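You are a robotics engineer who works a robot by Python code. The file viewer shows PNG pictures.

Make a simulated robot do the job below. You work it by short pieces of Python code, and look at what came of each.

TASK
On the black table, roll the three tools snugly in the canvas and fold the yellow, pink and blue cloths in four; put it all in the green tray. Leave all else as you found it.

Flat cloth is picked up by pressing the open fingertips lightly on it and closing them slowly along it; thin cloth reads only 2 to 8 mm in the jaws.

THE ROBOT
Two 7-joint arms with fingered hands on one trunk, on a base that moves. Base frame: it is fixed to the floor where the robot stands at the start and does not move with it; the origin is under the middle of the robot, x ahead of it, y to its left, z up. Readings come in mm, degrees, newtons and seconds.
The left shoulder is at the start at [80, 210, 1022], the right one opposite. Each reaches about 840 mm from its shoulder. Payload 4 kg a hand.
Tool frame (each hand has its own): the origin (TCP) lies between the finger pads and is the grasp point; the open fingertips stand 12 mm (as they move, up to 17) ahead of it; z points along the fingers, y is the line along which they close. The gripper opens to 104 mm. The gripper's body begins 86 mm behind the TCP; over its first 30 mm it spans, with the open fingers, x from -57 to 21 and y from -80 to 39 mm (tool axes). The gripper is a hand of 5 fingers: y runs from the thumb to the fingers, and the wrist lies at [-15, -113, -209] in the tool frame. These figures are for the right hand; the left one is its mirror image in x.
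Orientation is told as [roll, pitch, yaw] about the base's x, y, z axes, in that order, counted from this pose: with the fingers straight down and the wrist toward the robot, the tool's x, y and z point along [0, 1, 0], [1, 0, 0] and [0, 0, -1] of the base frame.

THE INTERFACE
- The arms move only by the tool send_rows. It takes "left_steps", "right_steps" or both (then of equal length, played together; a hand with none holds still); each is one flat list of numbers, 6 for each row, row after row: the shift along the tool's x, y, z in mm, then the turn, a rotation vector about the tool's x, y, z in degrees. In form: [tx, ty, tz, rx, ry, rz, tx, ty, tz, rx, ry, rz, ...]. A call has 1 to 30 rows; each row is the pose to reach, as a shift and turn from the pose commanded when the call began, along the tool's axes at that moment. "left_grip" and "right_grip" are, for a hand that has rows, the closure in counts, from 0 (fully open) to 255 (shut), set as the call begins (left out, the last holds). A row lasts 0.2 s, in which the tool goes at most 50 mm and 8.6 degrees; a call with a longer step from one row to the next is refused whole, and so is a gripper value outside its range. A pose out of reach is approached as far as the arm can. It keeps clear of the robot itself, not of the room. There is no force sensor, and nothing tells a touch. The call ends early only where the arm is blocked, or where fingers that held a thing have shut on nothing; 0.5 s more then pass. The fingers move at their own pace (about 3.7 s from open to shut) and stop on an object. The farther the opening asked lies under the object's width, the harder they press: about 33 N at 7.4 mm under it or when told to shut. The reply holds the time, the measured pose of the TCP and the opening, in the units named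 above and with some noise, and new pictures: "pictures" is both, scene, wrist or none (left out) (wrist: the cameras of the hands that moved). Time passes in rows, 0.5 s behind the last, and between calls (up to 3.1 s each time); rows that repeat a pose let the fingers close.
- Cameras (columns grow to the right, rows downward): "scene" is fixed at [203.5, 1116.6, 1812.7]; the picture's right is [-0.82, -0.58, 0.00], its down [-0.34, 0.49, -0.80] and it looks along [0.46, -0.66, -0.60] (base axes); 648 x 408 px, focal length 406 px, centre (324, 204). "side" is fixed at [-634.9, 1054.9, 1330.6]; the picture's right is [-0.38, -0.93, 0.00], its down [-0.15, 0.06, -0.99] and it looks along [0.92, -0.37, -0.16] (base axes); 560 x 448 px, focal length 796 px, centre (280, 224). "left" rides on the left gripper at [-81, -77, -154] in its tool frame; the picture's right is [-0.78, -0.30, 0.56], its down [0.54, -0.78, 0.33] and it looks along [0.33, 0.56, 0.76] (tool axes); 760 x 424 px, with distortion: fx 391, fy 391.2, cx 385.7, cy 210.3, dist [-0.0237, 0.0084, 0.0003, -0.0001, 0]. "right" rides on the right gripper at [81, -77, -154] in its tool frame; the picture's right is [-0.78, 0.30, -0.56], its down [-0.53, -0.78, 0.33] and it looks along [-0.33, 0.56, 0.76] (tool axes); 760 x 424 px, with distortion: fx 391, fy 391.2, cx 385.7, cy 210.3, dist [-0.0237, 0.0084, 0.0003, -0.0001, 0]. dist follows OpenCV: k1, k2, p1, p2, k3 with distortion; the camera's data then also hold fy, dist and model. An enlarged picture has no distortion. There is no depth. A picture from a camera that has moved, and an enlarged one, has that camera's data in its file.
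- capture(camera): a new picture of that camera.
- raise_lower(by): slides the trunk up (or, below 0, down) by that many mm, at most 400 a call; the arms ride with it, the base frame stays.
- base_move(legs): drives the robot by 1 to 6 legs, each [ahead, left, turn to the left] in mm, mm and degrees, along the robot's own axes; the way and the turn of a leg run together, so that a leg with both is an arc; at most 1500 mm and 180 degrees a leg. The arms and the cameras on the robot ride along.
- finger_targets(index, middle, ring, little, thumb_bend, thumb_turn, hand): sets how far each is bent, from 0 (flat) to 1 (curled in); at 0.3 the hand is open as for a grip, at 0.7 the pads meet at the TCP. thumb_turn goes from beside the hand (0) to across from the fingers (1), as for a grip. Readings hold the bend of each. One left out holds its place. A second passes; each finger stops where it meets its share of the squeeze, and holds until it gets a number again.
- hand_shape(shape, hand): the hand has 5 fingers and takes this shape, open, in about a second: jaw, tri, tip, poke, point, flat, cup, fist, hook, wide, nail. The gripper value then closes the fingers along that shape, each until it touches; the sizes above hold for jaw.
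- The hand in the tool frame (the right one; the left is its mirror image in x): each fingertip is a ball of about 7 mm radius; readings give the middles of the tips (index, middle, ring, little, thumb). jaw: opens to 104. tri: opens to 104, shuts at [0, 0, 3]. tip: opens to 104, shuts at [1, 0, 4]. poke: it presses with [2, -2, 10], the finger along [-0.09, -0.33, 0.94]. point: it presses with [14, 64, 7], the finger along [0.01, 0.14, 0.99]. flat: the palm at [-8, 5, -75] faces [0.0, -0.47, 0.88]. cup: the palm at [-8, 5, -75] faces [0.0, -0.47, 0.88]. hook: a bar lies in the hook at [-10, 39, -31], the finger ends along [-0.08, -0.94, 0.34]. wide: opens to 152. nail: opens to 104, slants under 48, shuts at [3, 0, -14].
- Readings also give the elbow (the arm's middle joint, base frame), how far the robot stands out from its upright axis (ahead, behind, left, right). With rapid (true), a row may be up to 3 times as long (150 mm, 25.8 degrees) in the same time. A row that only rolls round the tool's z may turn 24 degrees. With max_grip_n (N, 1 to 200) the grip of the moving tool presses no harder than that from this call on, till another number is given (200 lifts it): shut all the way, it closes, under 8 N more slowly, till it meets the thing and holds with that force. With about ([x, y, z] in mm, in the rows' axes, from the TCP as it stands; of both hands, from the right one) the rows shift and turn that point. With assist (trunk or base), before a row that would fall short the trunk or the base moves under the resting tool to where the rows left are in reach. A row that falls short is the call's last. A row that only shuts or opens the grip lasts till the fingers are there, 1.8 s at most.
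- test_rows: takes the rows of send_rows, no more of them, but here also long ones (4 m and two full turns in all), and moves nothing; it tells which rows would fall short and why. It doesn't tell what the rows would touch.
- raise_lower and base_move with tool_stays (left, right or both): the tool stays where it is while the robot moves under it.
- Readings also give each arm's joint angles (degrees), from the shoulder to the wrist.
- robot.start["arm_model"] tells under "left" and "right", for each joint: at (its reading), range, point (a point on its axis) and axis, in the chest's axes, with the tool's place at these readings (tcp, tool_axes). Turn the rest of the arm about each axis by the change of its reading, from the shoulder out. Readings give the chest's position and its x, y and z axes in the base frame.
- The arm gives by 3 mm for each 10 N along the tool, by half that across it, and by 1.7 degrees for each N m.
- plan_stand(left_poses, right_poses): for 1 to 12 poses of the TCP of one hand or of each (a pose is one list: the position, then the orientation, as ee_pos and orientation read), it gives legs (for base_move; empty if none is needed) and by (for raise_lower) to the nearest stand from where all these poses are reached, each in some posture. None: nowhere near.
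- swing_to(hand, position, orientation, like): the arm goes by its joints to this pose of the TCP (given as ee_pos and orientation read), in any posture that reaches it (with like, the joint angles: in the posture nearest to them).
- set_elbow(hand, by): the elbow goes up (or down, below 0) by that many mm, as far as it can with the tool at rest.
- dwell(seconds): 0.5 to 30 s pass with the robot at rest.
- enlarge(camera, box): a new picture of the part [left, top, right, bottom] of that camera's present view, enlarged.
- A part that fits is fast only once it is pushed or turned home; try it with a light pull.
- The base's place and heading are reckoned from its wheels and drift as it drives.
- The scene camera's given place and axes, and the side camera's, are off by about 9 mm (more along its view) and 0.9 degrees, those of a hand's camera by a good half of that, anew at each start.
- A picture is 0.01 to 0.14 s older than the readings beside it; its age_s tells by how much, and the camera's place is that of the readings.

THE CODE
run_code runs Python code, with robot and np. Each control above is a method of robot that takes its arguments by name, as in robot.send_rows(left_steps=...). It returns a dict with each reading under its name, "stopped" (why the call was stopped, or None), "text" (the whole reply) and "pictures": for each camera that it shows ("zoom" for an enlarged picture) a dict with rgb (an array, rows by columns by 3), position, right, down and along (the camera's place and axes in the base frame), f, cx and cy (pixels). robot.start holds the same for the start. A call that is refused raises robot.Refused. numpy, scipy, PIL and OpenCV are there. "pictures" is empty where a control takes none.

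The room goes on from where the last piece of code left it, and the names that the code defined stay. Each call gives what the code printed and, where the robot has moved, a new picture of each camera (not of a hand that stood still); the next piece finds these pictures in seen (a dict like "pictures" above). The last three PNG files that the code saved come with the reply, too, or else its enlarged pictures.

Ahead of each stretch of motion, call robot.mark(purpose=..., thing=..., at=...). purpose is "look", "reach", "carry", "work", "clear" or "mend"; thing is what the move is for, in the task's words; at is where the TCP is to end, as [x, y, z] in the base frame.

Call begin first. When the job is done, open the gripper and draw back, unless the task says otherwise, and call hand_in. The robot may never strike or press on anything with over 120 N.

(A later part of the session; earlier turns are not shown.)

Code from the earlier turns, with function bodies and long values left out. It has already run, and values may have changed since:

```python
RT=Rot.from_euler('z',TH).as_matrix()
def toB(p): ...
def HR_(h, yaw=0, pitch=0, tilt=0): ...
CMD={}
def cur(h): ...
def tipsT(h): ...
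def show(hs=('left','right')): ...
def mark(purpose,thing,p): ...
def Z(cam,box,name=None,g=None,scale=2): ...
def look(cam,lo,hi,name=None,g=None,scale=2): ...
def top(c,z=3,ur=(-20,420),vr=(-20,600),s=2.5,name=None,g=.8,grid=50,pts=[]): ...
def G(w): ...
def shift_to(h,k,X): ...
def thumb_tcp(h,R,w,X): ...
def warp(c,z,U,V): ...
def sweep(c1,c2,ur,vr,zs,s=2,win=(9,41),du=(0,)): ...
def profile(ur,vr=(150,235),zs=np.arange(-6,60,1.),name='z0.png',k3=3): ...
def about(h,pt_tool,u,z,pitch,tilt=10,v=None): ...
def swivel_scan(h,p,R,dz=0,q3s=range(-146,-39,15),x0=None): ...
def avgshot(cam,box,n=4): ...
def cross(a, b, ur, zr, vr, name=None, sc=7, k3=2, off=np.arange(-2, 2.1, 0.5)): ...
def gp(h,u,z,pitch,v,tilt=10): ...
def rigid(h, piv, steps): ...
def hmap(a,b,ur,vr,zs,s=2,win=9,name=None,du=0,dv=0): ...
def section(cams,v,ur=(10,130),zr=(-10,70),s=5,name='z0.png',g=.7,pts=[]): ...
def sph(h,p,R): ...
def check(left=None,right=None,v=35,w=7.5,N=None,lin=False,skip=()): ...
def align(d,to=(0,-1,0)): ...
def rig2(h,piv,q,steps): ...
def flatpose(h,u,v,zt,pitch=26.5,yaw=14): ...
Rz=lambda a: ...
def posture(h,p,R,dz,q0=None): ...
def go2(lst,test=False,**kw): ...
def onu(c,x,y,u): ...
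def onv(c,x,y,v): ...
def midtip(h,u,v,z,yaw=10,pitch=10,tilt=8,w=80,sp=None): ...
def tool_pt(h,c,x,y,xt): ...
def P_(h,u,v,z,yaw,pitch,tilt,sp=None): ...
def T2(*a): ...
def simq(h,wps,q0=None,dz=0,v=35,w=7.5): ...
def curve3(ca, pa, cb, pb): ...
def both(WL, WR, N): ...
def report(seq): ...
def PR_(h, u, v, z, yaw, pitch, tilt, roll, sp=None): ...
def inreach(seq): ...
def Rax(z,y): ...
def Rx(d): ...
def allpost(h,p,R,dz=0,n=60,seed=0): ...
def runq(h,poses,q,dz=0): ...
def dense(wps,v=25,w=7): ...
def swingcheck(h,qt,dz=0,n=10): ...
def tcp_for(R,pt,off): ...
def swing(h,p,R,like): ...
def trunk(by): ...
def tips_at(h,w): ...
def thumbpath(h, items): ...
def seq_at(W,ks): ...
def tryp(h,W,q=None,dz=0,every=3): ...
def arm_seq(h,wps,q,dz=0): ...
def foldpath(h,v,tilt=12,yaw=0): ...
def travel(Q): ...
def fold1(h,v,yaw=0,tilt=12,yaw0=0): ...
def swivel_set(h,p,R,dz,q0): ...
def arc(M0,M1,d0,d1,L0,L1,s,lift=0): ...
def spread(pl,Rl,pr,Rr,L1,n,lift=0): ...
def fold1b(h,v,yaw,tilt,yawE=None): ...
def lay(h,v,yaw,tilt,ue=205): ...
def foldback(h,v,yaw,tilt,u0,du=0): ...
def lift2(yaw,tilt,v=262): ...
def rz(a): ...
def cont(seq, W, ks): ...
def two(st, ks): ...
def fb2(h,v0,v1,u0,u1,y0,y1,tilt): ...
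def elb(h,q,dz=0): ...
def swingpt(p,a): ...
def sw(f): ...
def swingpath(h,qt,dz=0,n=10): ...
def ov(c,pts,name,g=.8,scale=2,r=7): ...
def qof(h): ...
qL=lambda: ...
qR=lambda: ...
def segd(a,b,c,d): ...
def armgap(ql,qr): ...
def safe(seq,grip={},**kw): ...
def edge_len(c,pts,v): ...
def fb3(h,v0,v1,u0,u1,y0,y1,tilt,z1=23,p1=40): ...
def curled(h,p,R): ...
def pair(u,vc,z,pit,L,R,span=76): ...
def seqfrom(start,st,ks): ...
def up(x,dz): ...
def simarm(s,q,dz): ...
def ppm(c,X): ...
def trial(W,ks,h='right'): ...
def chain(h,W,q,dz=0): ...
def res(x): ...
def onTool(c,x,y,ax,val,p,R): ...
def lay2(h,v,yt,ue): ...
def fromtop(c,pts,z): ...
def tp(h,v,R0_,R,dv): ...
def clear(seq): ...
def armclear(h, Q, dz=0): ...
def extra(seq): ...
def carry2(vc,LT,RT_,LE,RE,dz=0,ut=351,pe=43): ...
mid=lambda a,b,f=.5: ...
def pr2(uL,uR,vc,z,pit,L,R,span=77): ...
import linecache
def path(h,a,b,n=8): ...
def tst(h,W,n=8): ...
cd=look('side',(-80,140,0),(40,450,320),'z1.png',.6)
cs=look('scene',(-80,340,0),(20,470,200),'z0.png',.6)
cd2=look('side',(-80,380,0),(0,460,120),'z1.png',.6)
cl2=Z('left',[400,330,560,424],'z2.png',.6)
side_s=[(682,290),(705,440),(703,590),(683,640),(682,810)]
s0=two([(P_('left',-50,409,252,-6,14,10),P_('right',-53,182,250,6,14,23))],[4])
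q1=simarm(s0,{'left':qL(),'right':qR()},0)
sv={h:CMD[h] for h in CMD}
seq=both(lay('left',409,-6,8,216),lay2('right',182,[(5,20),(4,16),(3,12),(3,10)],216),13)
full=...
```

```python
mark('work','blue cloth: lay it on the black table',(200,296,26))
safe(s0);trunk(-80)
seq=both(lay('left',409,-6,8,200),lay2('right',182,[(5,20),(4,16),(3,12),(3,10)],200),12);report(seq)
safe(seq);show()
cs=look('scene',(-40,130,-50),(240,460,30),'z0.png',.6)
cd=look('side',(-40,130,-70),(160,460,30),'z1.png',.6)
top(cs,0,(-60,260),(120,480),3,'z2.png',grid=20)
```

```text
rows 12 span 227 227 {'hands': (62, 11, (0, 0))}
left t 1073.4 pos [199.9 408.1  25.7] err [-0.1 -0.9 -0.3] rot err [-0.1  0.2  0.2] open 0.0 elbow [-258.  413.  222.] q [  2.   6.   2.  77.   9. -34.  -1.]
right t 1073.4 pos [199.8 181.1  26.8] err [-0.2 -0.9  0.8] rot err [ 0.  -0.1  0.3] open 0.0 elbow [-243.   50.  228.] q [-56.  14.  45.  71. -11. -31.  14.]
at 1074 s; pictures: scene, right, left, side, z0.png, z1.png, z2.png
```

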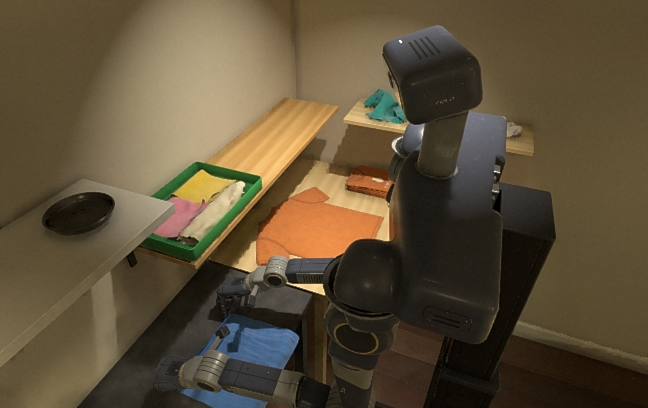

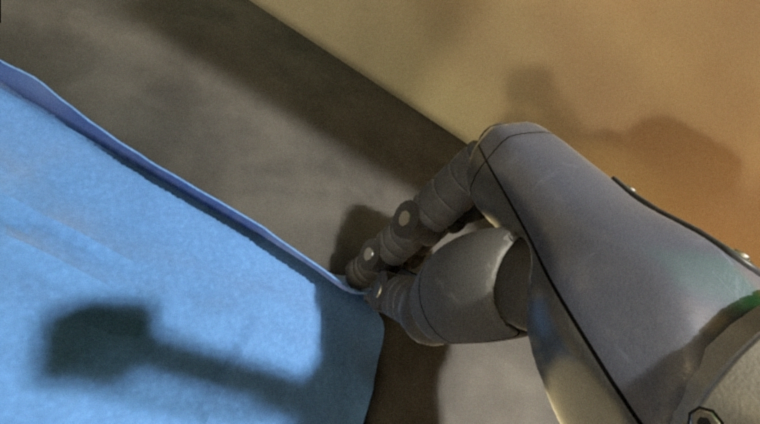

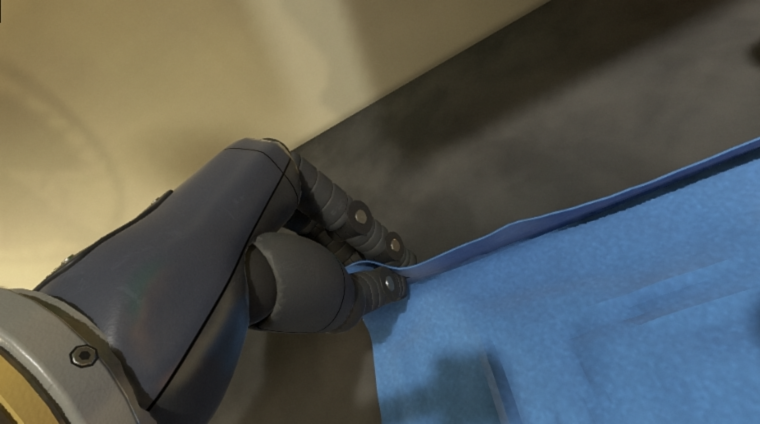

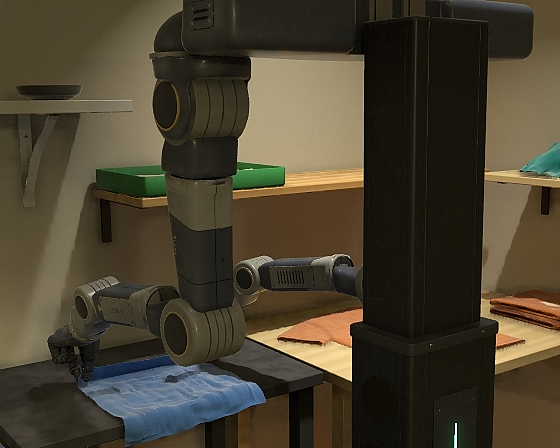

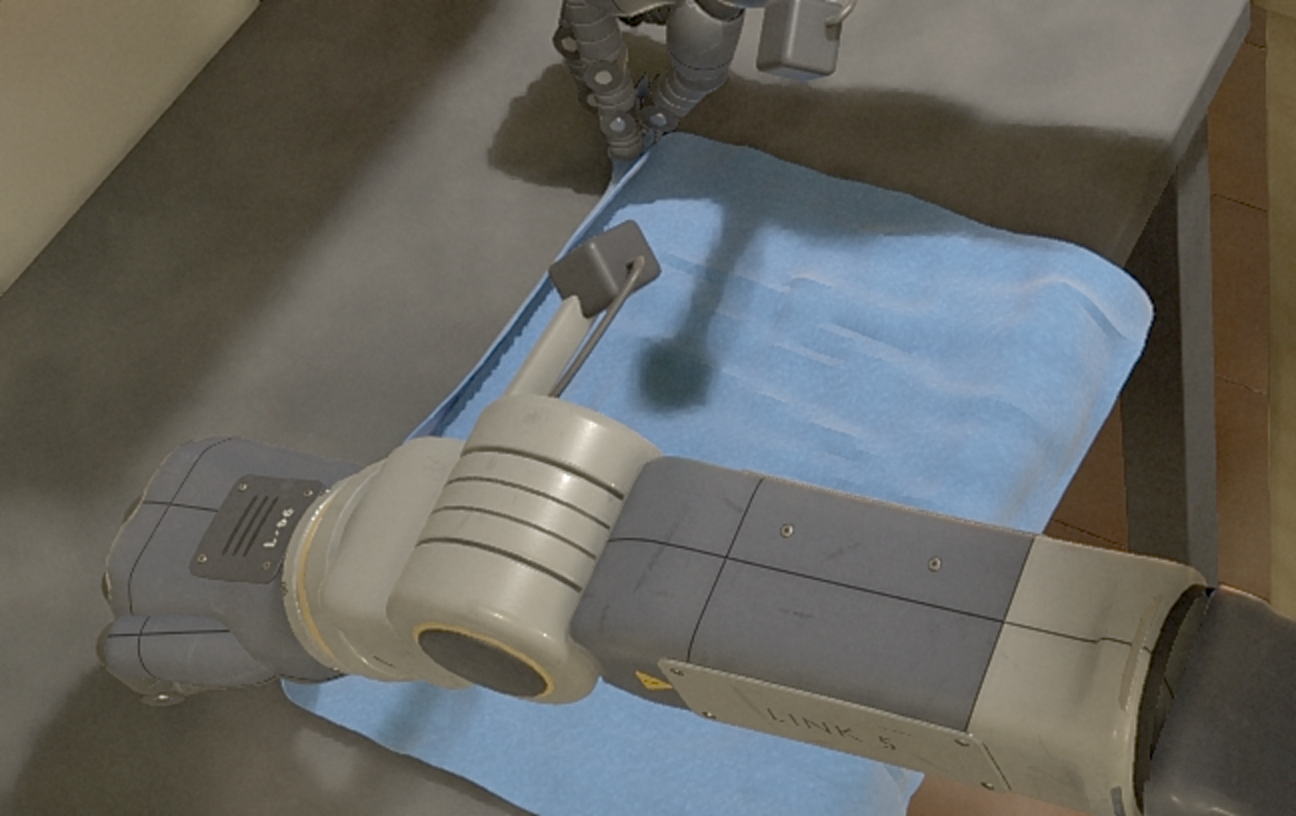

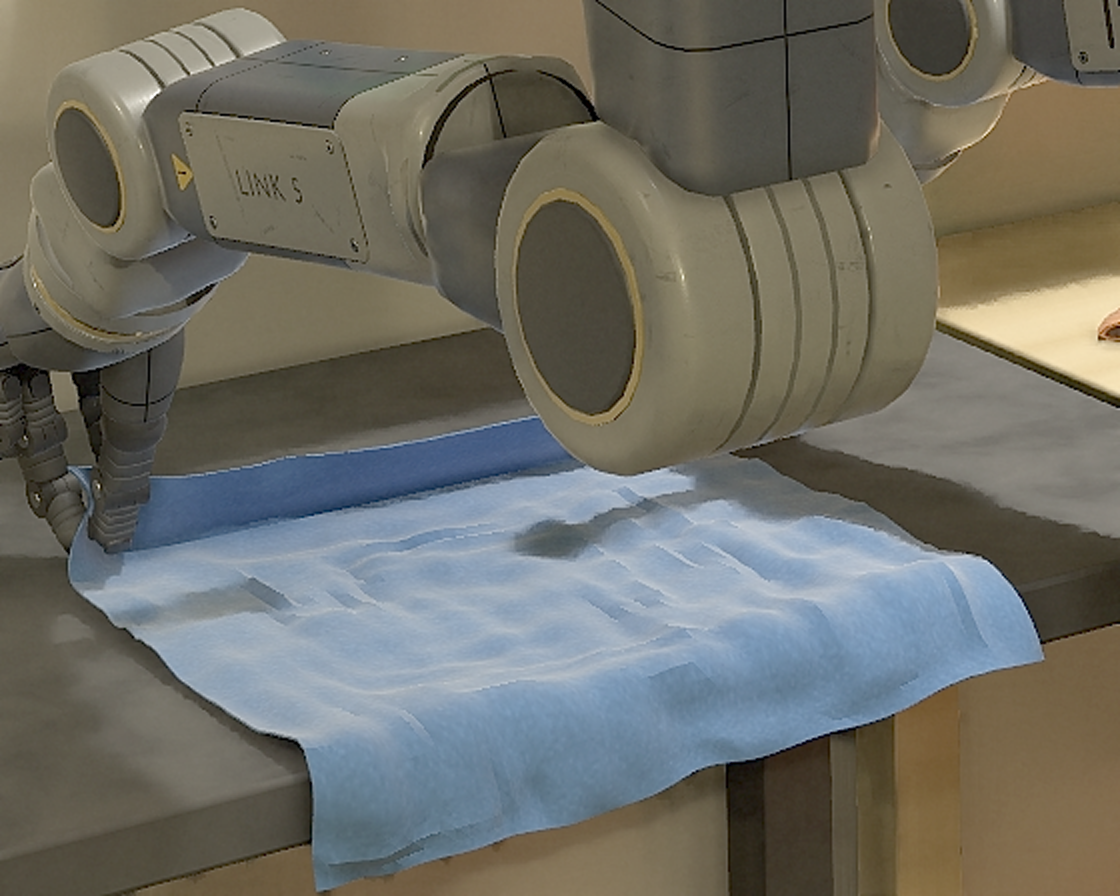

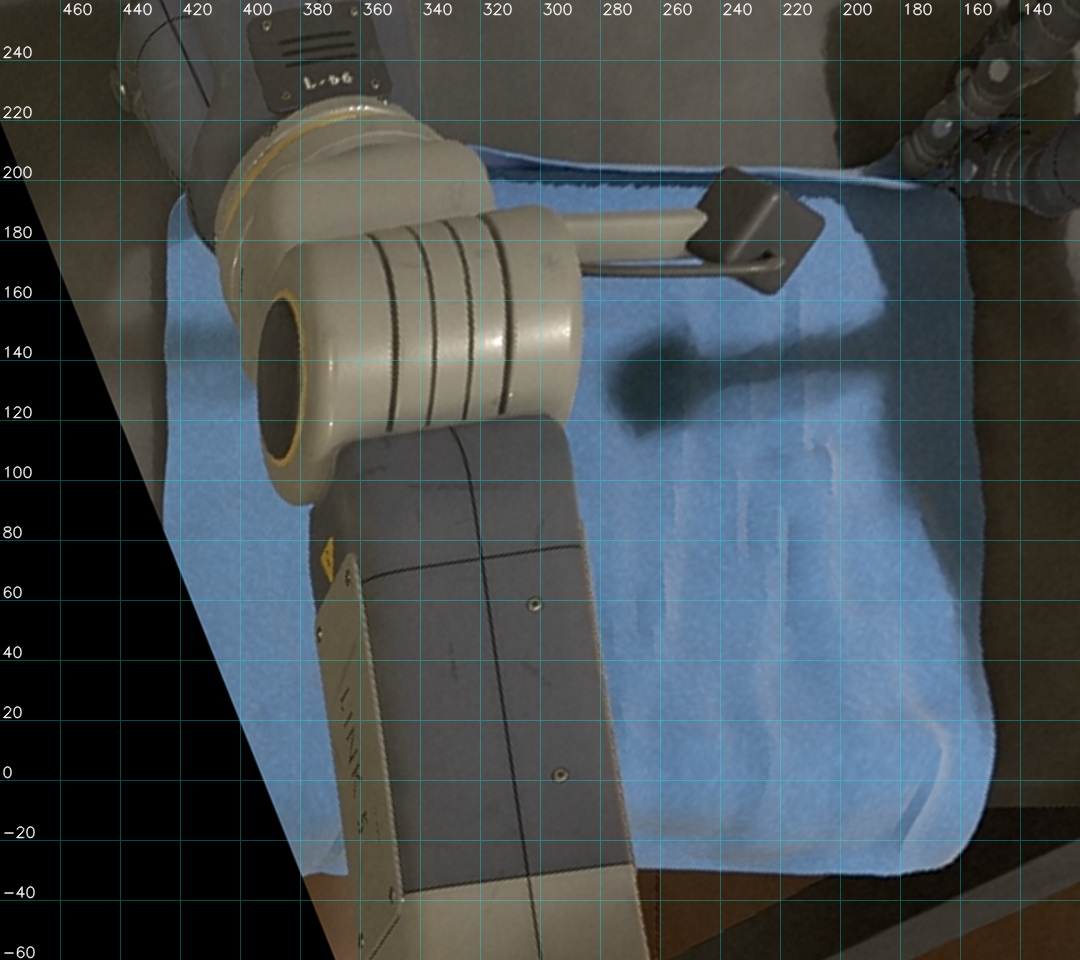

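```python
for v in (422,426,430): print('left',v,[onv(cd,x/2,y/2,v).round().tolist() for x,y in [(160,660),(240,722),(300,740),(312,790),(318,892)]])
for v in (153,157,161): print('right',v,[onv(cd,x/2,y/2,v).round().tolist() for x,y in [(880,520),(935,548),(990,562),(1020,595),(1043,660)]])
print(T2((cd,1043,660),(cs,1140,360)),T2((cd,1043,660),(cs,1152,320)))
print(curve3(cd,[(935,548),(990,562),(1020,595),(1043,660)],cs,[(900,195),(1000,230),(1070,243),(1120,268),(1145,290),(1153,315),(1143,355),(1120,400)]))
print(curve3(cd,[(1043,660),(985,675),(900,712),(830,735),(740,762)],cs,[(1153,315),(1143,355),(1120,400),(1090,450),(1045,532)]))
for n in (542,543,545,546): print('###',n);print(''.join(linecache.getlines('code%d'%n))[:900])
```

```text
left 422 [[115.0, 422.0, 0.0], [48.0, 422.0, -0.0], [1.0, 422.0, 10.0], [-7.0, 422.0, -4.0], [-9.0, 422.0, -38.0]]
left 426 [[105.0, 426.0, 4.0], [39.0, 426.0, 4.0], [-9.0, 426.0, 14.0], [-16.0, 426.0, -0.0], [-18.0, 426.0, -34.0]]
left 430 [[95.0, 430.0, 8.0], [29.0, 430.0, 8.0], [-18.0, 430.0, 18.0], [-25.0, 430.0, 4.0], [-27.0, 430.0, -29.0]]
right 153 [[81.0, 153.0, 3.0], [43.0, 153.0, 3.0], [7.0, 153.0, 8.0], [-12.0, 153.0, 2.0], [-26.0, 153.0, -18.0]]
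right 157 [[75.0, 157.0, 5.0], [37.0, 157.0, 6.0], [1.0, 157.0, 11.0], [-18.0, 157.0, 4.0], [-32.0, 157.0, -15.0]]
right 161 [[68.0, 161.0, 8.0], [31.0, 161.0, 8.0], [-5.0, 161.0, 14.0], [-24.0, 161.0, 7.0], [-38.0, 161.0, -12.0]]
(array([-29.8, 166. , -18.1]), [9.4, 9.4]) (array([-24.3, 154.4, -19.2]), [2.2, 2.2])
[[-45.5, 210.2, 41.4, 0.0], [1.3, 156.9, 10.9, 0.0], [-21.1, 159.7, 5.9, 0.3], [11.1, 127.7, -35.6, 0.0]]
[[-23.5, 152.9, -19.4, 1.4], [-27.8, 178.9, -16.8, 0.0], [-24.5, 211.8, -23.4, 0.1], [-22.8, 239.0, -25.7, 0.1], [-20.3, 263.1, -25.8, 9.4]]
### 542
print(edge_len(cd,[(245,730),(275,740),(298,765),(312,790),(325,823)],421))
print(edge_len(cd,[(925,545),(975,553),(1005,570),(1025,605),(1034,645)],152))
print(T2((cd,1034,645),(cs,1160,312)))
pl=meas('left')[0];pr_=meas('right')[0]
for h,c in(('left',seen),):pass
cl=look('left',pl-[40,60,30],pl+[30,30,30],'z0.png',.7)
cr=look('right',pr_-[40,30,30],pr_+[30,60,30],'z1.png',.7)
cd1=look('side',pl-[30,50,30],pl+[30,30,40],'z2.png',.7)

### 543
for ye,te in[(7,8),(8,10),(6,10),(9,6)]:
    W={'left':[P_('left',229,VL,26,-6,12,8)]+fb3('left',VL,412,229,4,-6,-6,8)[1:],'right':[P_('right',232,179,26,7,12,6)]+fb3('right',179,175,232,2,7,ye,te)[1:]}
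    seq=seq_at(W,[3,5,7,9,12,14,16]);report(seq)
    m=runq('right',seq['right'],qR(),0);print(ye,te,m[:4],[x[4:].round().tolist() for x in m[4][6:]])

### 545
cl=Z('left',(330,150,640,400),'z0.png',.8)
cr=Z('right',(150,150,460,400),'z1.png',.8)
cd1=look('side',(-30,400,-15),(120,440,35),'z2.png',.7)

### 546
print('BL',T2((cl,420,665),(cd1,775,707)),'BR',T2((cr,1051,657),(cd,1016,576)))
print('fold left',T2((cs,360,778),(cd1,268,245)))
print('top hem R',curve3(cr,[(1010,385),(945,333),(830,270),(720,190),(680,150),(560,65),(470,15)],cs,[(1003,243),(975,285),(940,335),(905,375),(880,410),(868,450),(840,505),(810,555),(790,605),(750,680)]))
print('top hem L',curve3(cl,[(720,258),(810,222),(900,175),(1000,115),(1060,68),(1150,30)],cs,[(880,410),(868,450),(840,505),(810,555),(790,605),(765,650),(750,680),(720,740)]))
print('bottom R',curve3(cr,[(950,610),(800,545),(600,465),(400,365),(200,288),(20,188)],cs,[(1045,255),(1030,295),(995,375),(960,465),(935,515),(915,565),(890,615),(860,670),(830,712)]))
at 1074 s; pictures: none, as the robot has not moved
```

```python
W={'left':[P_('left',226,409,26,-6,12,8)]+fb3('left',409,407,226,6,-6,-6,8)[1:],'right':[P_('right',220,181,26,3,12,10)]+fb3('right',181,179,220,2,3,4,11)[1:]}
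seq=seq_at(W,[3,5,7,9,12,14,16]);report(seq)
for h,q in(('left',qL()),('right',qR())):
    m=runq(h,seq[h],q,0);print(h,m[:4],[x[4:].round().tolist() for x in m[4][6:]])
print(inreach(seq))
```

```text
rows 16 span 227 228 {'hands': (63, 0, (0, 0)), 'rtable': (43, 15, 8)}
left (30, np.float64(0.0), 155, 10) [[9.0, -36.0, -2.0], [11.0, -31.0, -3.0], [13.0, -25.0, -6.0], [16.0, -17.0, -8.0], [18.0, -8.0, -8.0], [19.0, 1.0, -7.0], [19.0, 12.0, -6.0], [18.0, 22.0, -4.0], [18.0, 26.0, -4.0], [17.0, 29.0, -4.0]]
right (34, np.float64(0.0), 235, 15) [[-15.0, -36.0, 28.0], [-24.0, -35.0, 43.0], [-36.0, -35.0, 59.0], [-48.0, -34.0, 73.0], [-62.0, -35.0, 88.0], [-74.0, -38.0, 102.0], [-85.0, -44.0, 116.0], [-93.0, -50.0, 125.0], [-95.0, -53.0, 128.0], [-97.0, -55.0, 131.0]]
True
at 1074 s; pictures: scene, side
```

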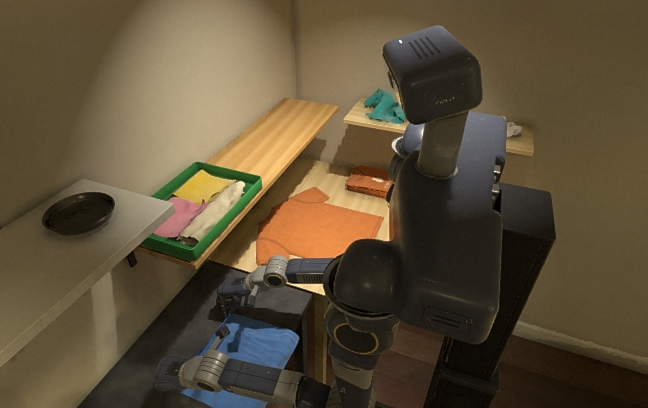

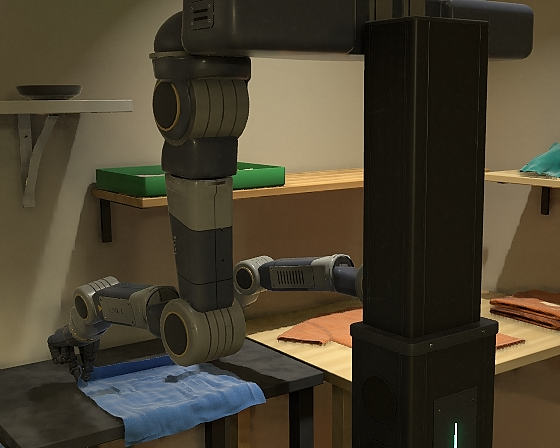

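```python
mark('work','blue cloth: first fold',(4,293,23))
safe(seq);show()
cs=look('scene',(-40,130,-50),(160,460,30),'z0.png',.6)
cd=look('side',(-40,130,-50),(100,460,50),'z1.png',.6)
top(cs,4,(-60,180),(120,480),3,'z2.png',grid=20)
```

```text
left t 1077.7 pos [  6.2 406.   23.3] err [ 0.2 -1.   0.3] rot err [-0.2  0.1  0.1] open 0.0 elbow [-452.  463.  291.] q [-16. -36.   6.  84.  20.  29.  -6.]
right t 1077.7 pos [  1.4 178.6  23. ] err [-0.6 -0.4  0. ] rot err [-0.1  0.1  0.1] open 0.0 elbow [-304. -137.  254.] q [-73. -23.   3.  80. -97. -55. 131.]
at 1078 s; pictures: scene, right, left, side, z0.png, z1.png, z2.png
```

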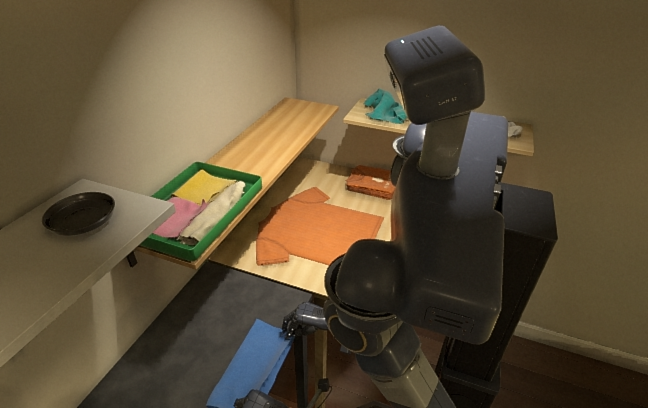

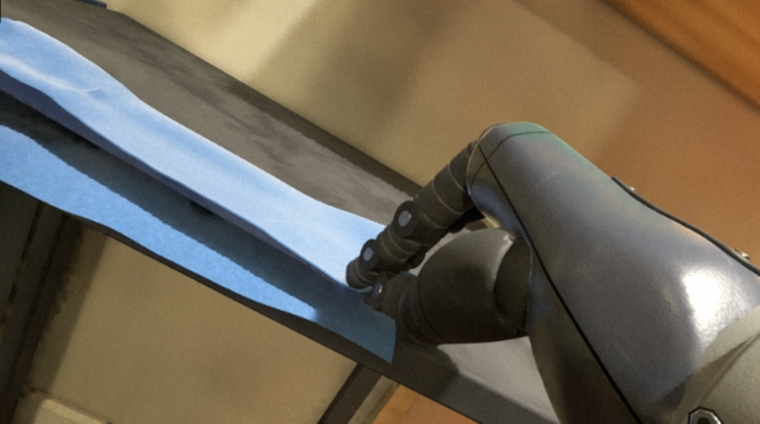

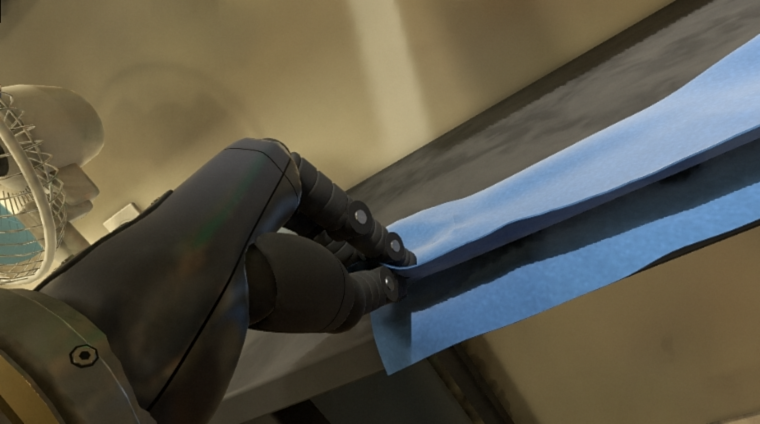

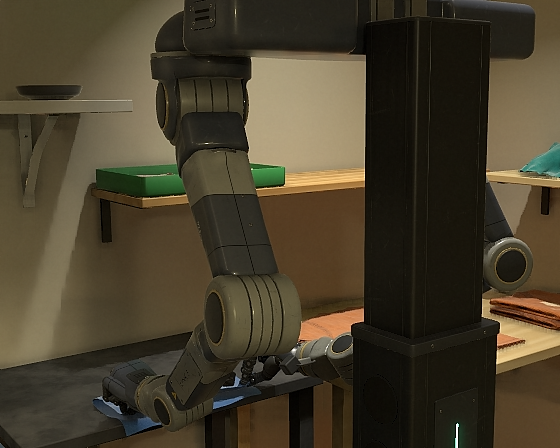

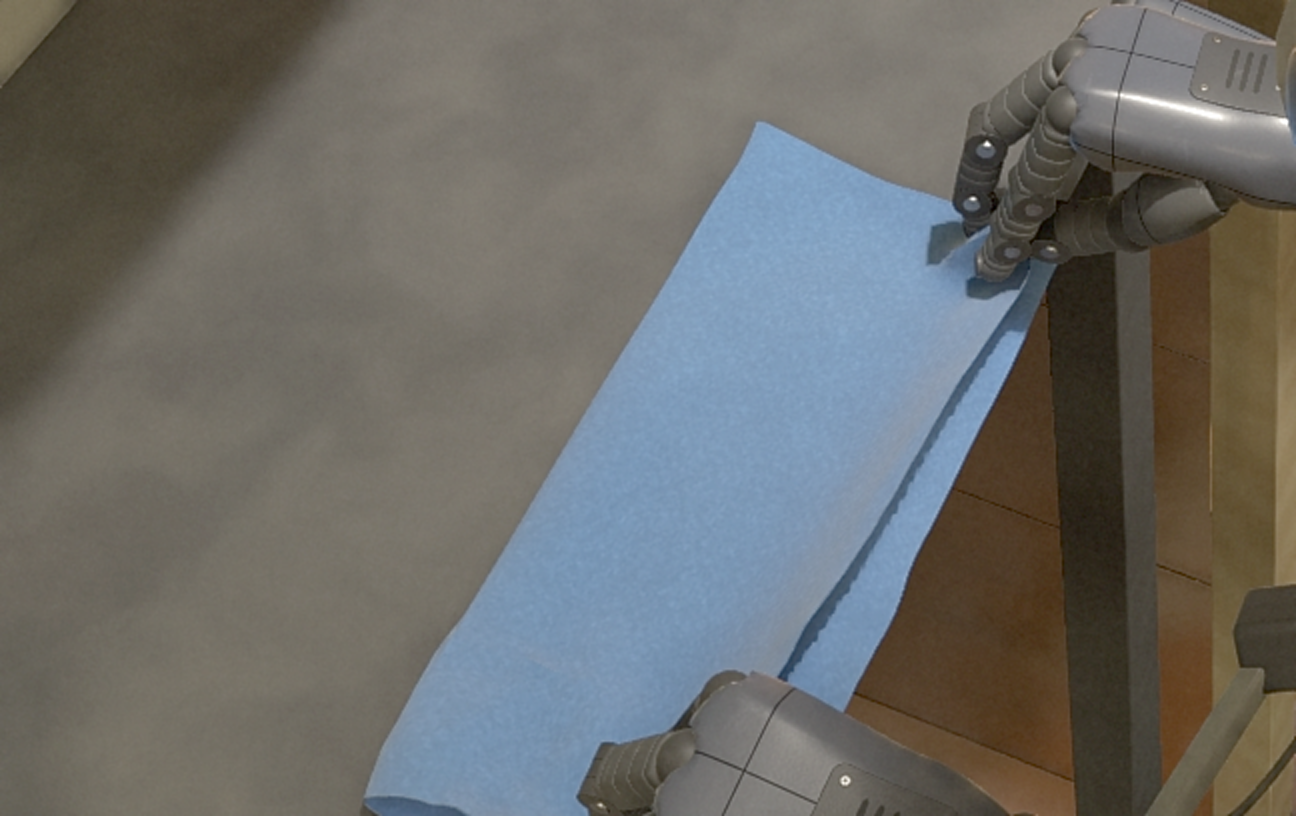

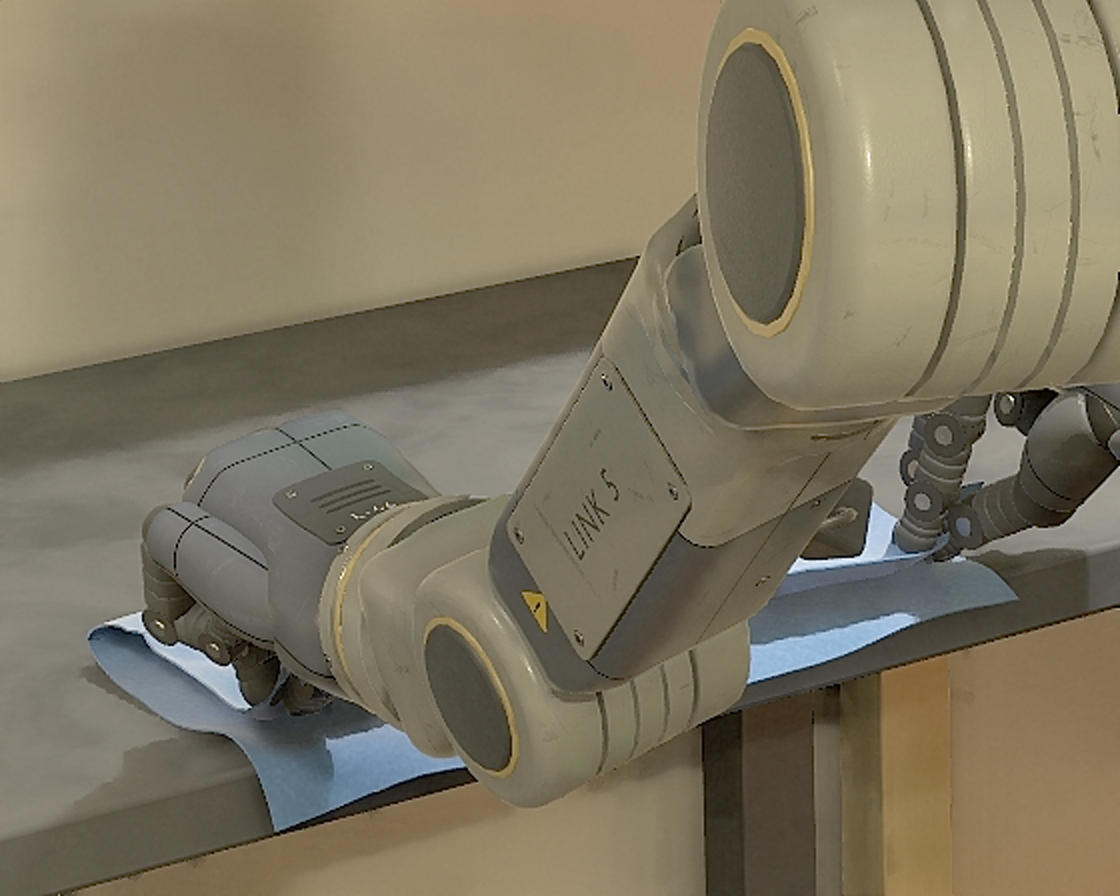

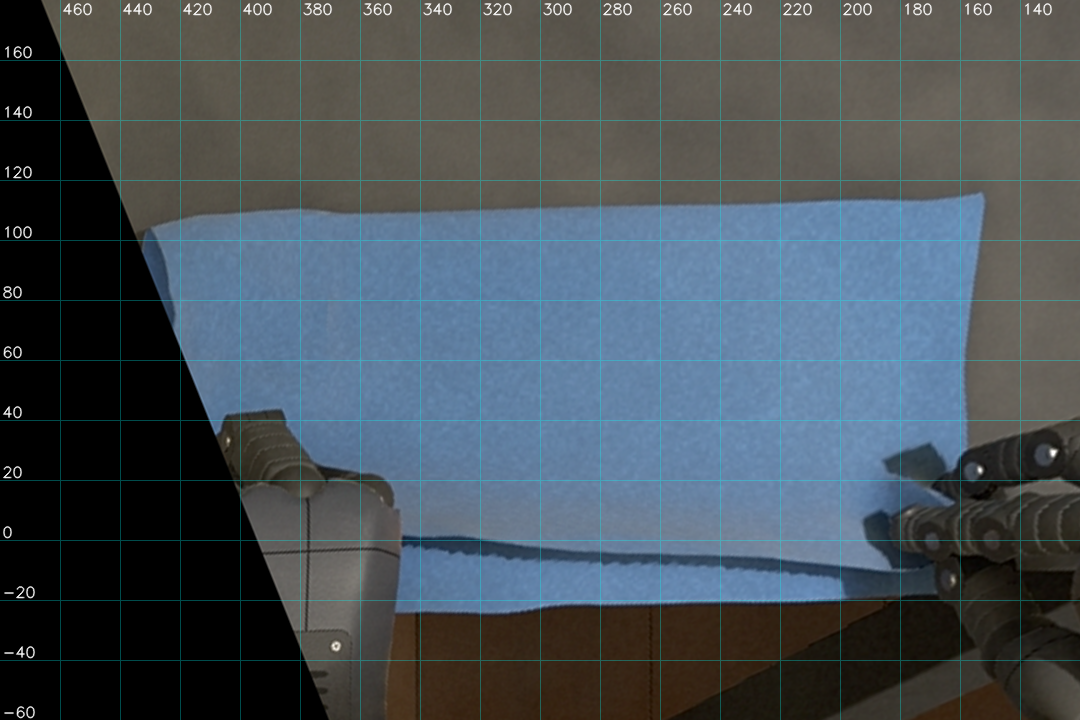

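```python
cl=Z('left',(330,150,640,400),'z0.png',.7)
cr=Z('right',(150,150,460,400),'z1.png',.7)
cd1=look('side',(-30,400,-15),(120,440,35),'z2.png',.6)
```

```text
at 1078 s; pictures: z0.png, z1.png, z2.png
```

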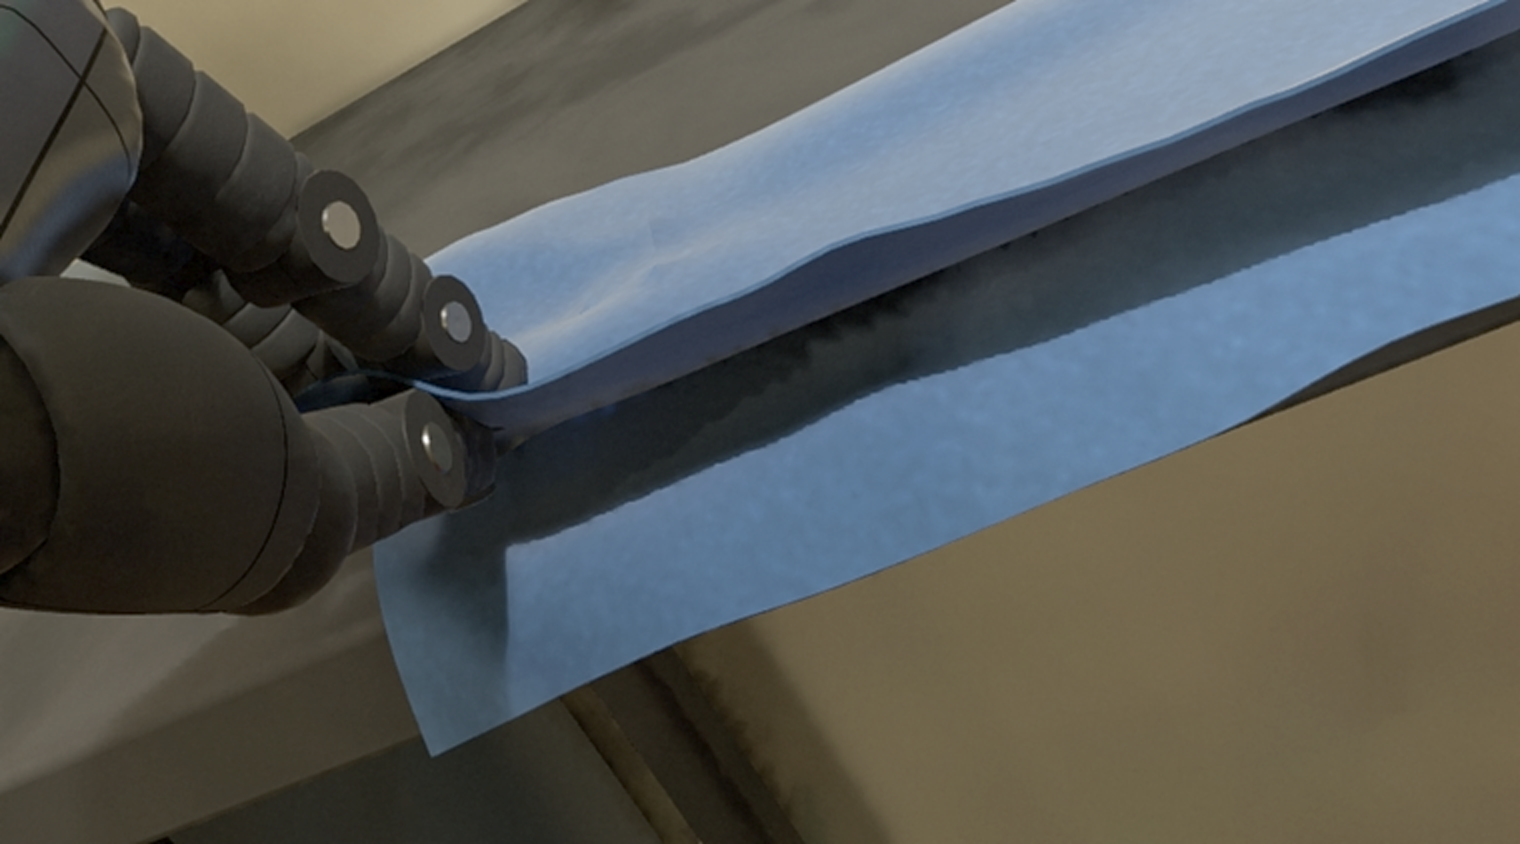

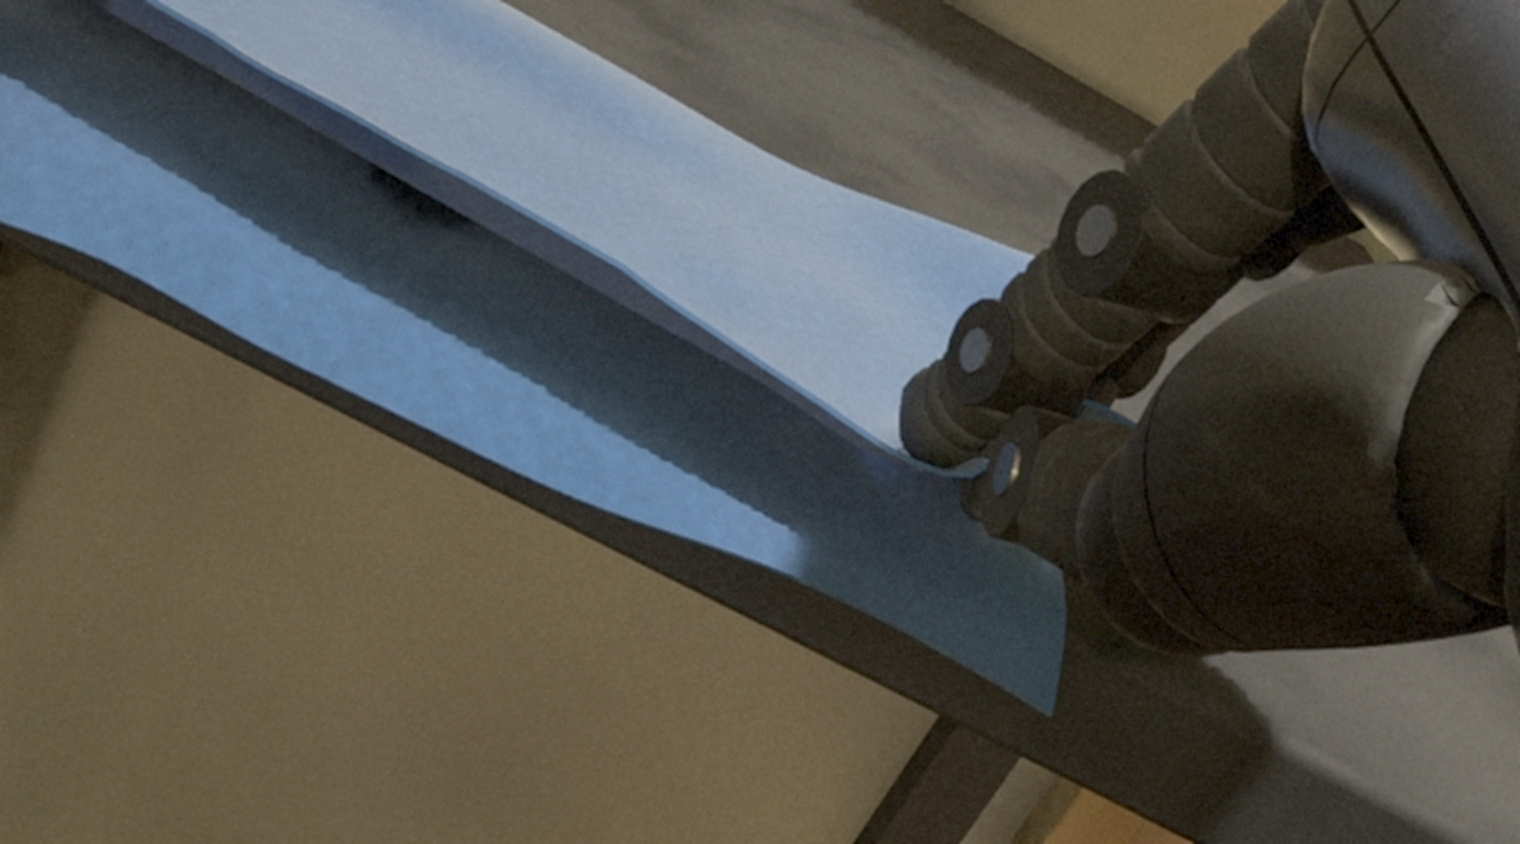

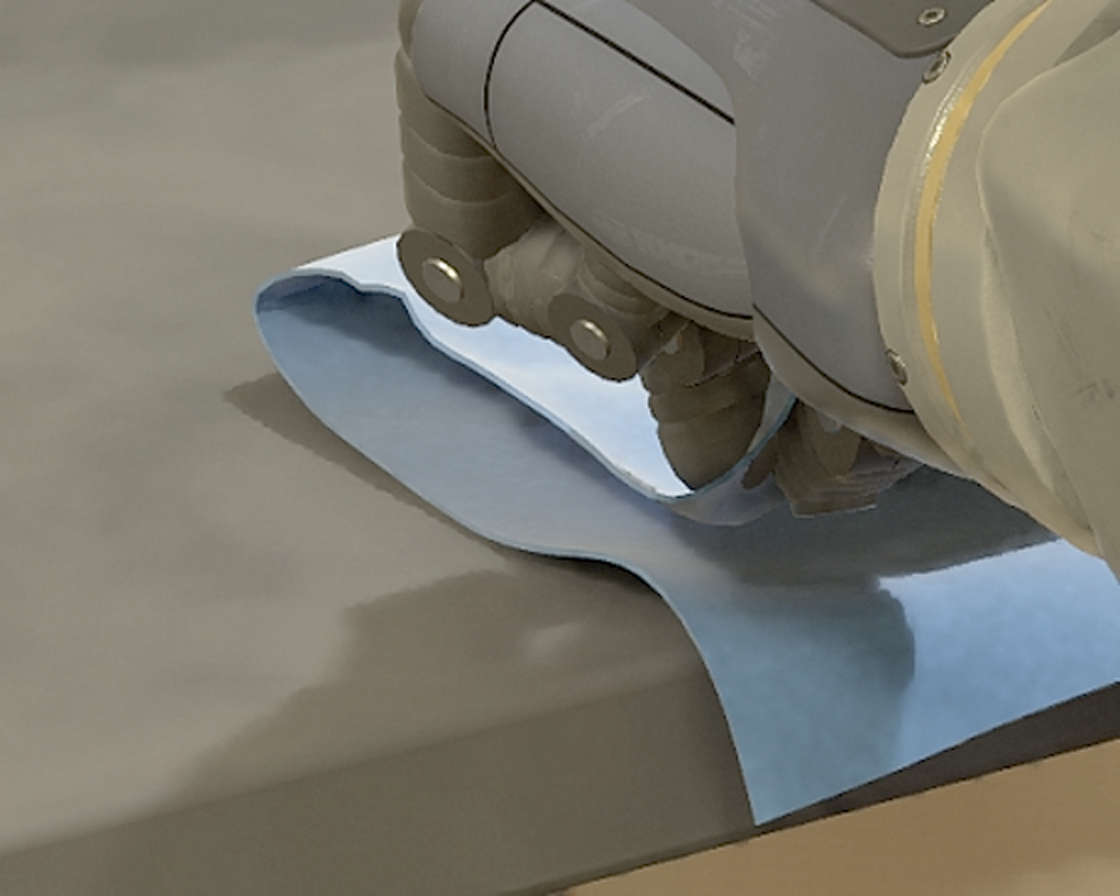

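```python
print('BL',T2((cl,433,756),(cd1,758,825)),'BR',T2((cr,1052,715),(cd,1019,598)))
print('fold left',T2((cs,366,798),(cd1,258,300)))
print('top hem R',curve3(cr,[(900,452),(760,362),(620,268),(430,163),(250,62),(150,0)],cs,[(1030,268),(1010,305),(960,385),(915,460),(880,520),(840,580),(805,630),(780,675)]))
print('top hem L',curve3(cl,[(830,247),(1000,198),(1150,147),(1320,77),(1480,0)],cs,[(960,385),(915,460),(880,520),(840,580),(805,630),(780,675),(755,720)]))
print('bottom R',curve3(cr,[(1052,715),(900,630),(750,560),(570,497),(330,385),(100,260)],cs,[(1065,235),(1050,275),(1030,330),(985,415),(950,490),(915,555),(900,605),(870,660),(848,710)]))
print('bottom L',curve3(cl,[(1000,522),(1240,423),(1380,345),(1510,297)],cs,[(1030,330),(985,415),(950,490),(915,555),(900,605),(870,660),(848,710),(820,760)]))
print('bottom side L',edge_len(cd1,[(510,545),(600,557),(650,582),(700,655),(735,740),(758,825)],425))
print('top side L',edge_len(cd1,[(440,345),(550,420),(620,478),(675,498),(730,470),(770,435),(795,400)],425))
print(tipsT('left')[[0,1,4]].round(1),tipsT('right')[[0,1,4]].round(1))
```

```text
BL (array([-16.4, 423.3, -14.7]), [1.3, 1.3]) BR (array([-19.2, 156.3,  -2.4]), [0.2, 0.2])
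fold left (array([101. , 431.9,  10.2]), [0.1, 0.1])
top hem R [[-14.1, 191.7, 19.1, 0.0], [-13.6, 213.3, 20.7, 0.2], [-13.4, 234.0, 23.4, 0.2], [-11.7, 260.8, 22.9, 0.1], [-10.6, 285.6, 22.9, 0.1], [-10.2, 299.1, 23.9, 0.1]]
top hem L [[-7.6, 340.1, 29.4, 0.0], [-9.0, 320.4, 26.5, 0.0], [-10.1, 304.1, 25.1, 0.1], [-11.3, 286.6, 25.0, 0.0], [-12.3, 271.1, 26.1, 0.1]]
bottom R [[-12.4, 153.9, -6.8, 0.0], [-16.5, 179.5, -2.9, 0.1], [-18.0, 201.8, -2.9, 0.1], [-16.4, 226.1, -7.7, 0.0], [-17.4, 259.2, -8.3, 0.1], [-18.7, 289.5, -6.1, 0.1]]
bottom L [[-21.8, 337.4, -5.5, 0.0], [-21.6, 309.6, -4.5, 0.1], [-20.2, 293.8, -2.6, 0.1], [-18.5, 280.5, -4.1, 0.1]]
bottom side L (array([[ 45., 425.,  -3.],
       [ 19., 425.,   4.],
       [  5., 425.,   6.],
       [ -8., 425.,   1.],
       [-16., 425.,  -6.],
       [-22., 425., -14.]]), np.float64(75.0))
top side L (array([[ 63., 425.,  15.],
       [ 32., 425.,  16.],
       [ 13., 425.,  16.],
       [ -2., 425.,  18.],
       [-18., 425.,  26.],
       [-29., 425.,  34.],
       [-36., 425.,  40.]]), np.float64(106.0))
[[ 10.1 394.9  23.6]
 [  8.5 417.2  20.4]
 [  5.1 403.9  18.4]] [[ -0.7 186.4  20.4]
 [  9.8 171.9  20.1]
 [  0.4 175.1  18.6]]
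at 1078 s; pictures: none, as the robot has not moved
```

```python
RL=HR_('left',-6,44,8);RR=HR_('right',4,43,11)
seq=seq_at({'left':[(np.array([-2,406.5,21.]),RL),(np.array([-5.5,406.5,18.]),RL)],'right':[(np.array([-0.5,177.5,20.5]),RR),(np.array([-2.5,177,17.5]),RR)]},[2,3])
mark('work','blue cloth: lay the edge down',(-4,292,18));safe(seq)
tl=cur('left')[0]+RL@tips_at('left',0)[2];tr=cur('right')[0]+RR@tips_at('right',0)[2];print(tl,tr)
WL=thumbpath('left',[(tl+[0,0,1],RL,11),(tl+[-13,0,1],RL,25),(tl+[-45,-2,2],RL,44)])
WR=thumbpath('right',[(tr+[0,0,0],RR,11),(tr+[-12,-1,0],RR,25),(tr+[-43,-10,2],RR,40)])
s=seq_at({'left':WL,'right':WR},[2,5,9]);report(s)
mark('clear','blue cloth',WL[-1][0]);safe(s,{'left':G(46),'right':G(40)})
show()
cs=look('scene',(-40,140,-20),(40,230,30),'z0.png',.6)
cl=Z('left',(330,120,700,400),'z1.png',.7)
cs1=look('scene',(-40,130,-50),(160,460,30));top(cs1,4,(-60,180),(120,480),3,'z2.png',grid=20)
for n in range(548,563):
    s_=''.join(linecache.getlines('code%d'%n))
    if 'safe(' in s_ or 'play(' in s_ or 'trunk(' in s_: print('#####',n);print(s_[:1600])
```

```text
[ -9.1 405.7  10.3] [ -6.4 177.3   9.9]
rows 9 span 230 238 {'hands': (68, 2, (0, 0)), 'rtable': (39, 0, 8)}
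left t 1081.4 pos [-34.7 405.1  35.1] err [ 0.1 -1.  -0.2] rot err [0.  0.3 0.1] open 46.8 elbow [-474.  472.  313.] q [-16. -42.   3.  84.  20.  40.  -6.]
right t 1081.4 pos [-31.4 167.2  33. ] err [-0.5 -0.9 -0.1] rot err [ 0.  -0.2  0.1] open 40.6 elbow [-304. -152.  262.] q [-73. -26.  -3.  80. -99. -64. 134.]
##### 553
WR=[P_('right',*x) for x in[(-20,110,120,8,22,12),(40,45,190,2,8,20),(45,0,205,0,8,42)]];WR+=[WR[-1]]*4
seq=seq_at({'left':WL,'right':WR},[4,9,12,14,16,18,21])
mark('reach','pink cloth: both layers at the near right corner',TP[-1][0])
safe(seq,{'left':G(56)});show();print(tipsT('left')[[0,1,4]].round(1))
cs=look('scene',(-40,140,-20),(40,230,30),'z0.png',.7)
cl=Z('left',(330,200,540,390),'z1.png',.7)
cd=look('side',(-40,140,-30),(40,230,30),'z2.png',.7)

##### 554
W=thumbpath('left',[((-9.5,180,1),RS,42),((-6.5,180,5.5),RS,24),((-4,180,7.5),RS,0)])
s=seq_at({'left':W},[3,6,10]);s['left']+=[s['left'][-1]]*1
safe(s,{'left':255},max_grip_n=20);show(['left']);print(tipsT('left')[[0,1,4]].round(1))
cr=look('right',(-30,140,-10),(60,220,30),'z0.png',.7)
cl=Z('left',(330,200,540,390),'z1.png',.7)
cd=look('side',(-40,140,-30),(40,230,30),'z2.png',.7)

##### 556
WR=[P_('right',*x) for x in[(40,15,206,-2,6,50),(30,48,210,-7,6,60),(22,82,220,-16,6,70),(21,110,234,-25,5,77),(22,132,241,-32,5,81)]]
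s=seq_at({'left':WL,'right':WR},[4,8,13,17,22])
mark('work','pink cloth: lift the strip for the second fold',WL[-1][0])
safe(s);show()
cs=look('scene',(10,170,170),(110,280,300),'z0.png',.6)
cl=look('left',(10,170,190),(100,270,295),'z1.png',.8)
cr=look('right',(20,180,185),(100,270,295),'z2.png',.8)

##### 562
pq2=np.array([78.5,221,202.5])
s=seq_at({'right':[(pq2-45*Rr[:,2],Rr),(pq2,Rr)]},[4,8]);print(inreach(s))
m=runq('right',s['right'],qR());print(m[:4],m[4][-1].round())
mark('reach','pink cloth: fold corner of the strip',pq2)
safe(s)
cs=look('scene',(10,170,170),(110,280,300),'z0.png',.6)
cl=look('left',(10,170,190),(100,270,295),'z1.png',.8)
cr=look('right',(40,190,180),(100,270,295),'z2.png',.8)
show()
at 1081 s; pictures: scene, right, left, side, z0.png, z1.png, z2.png
```

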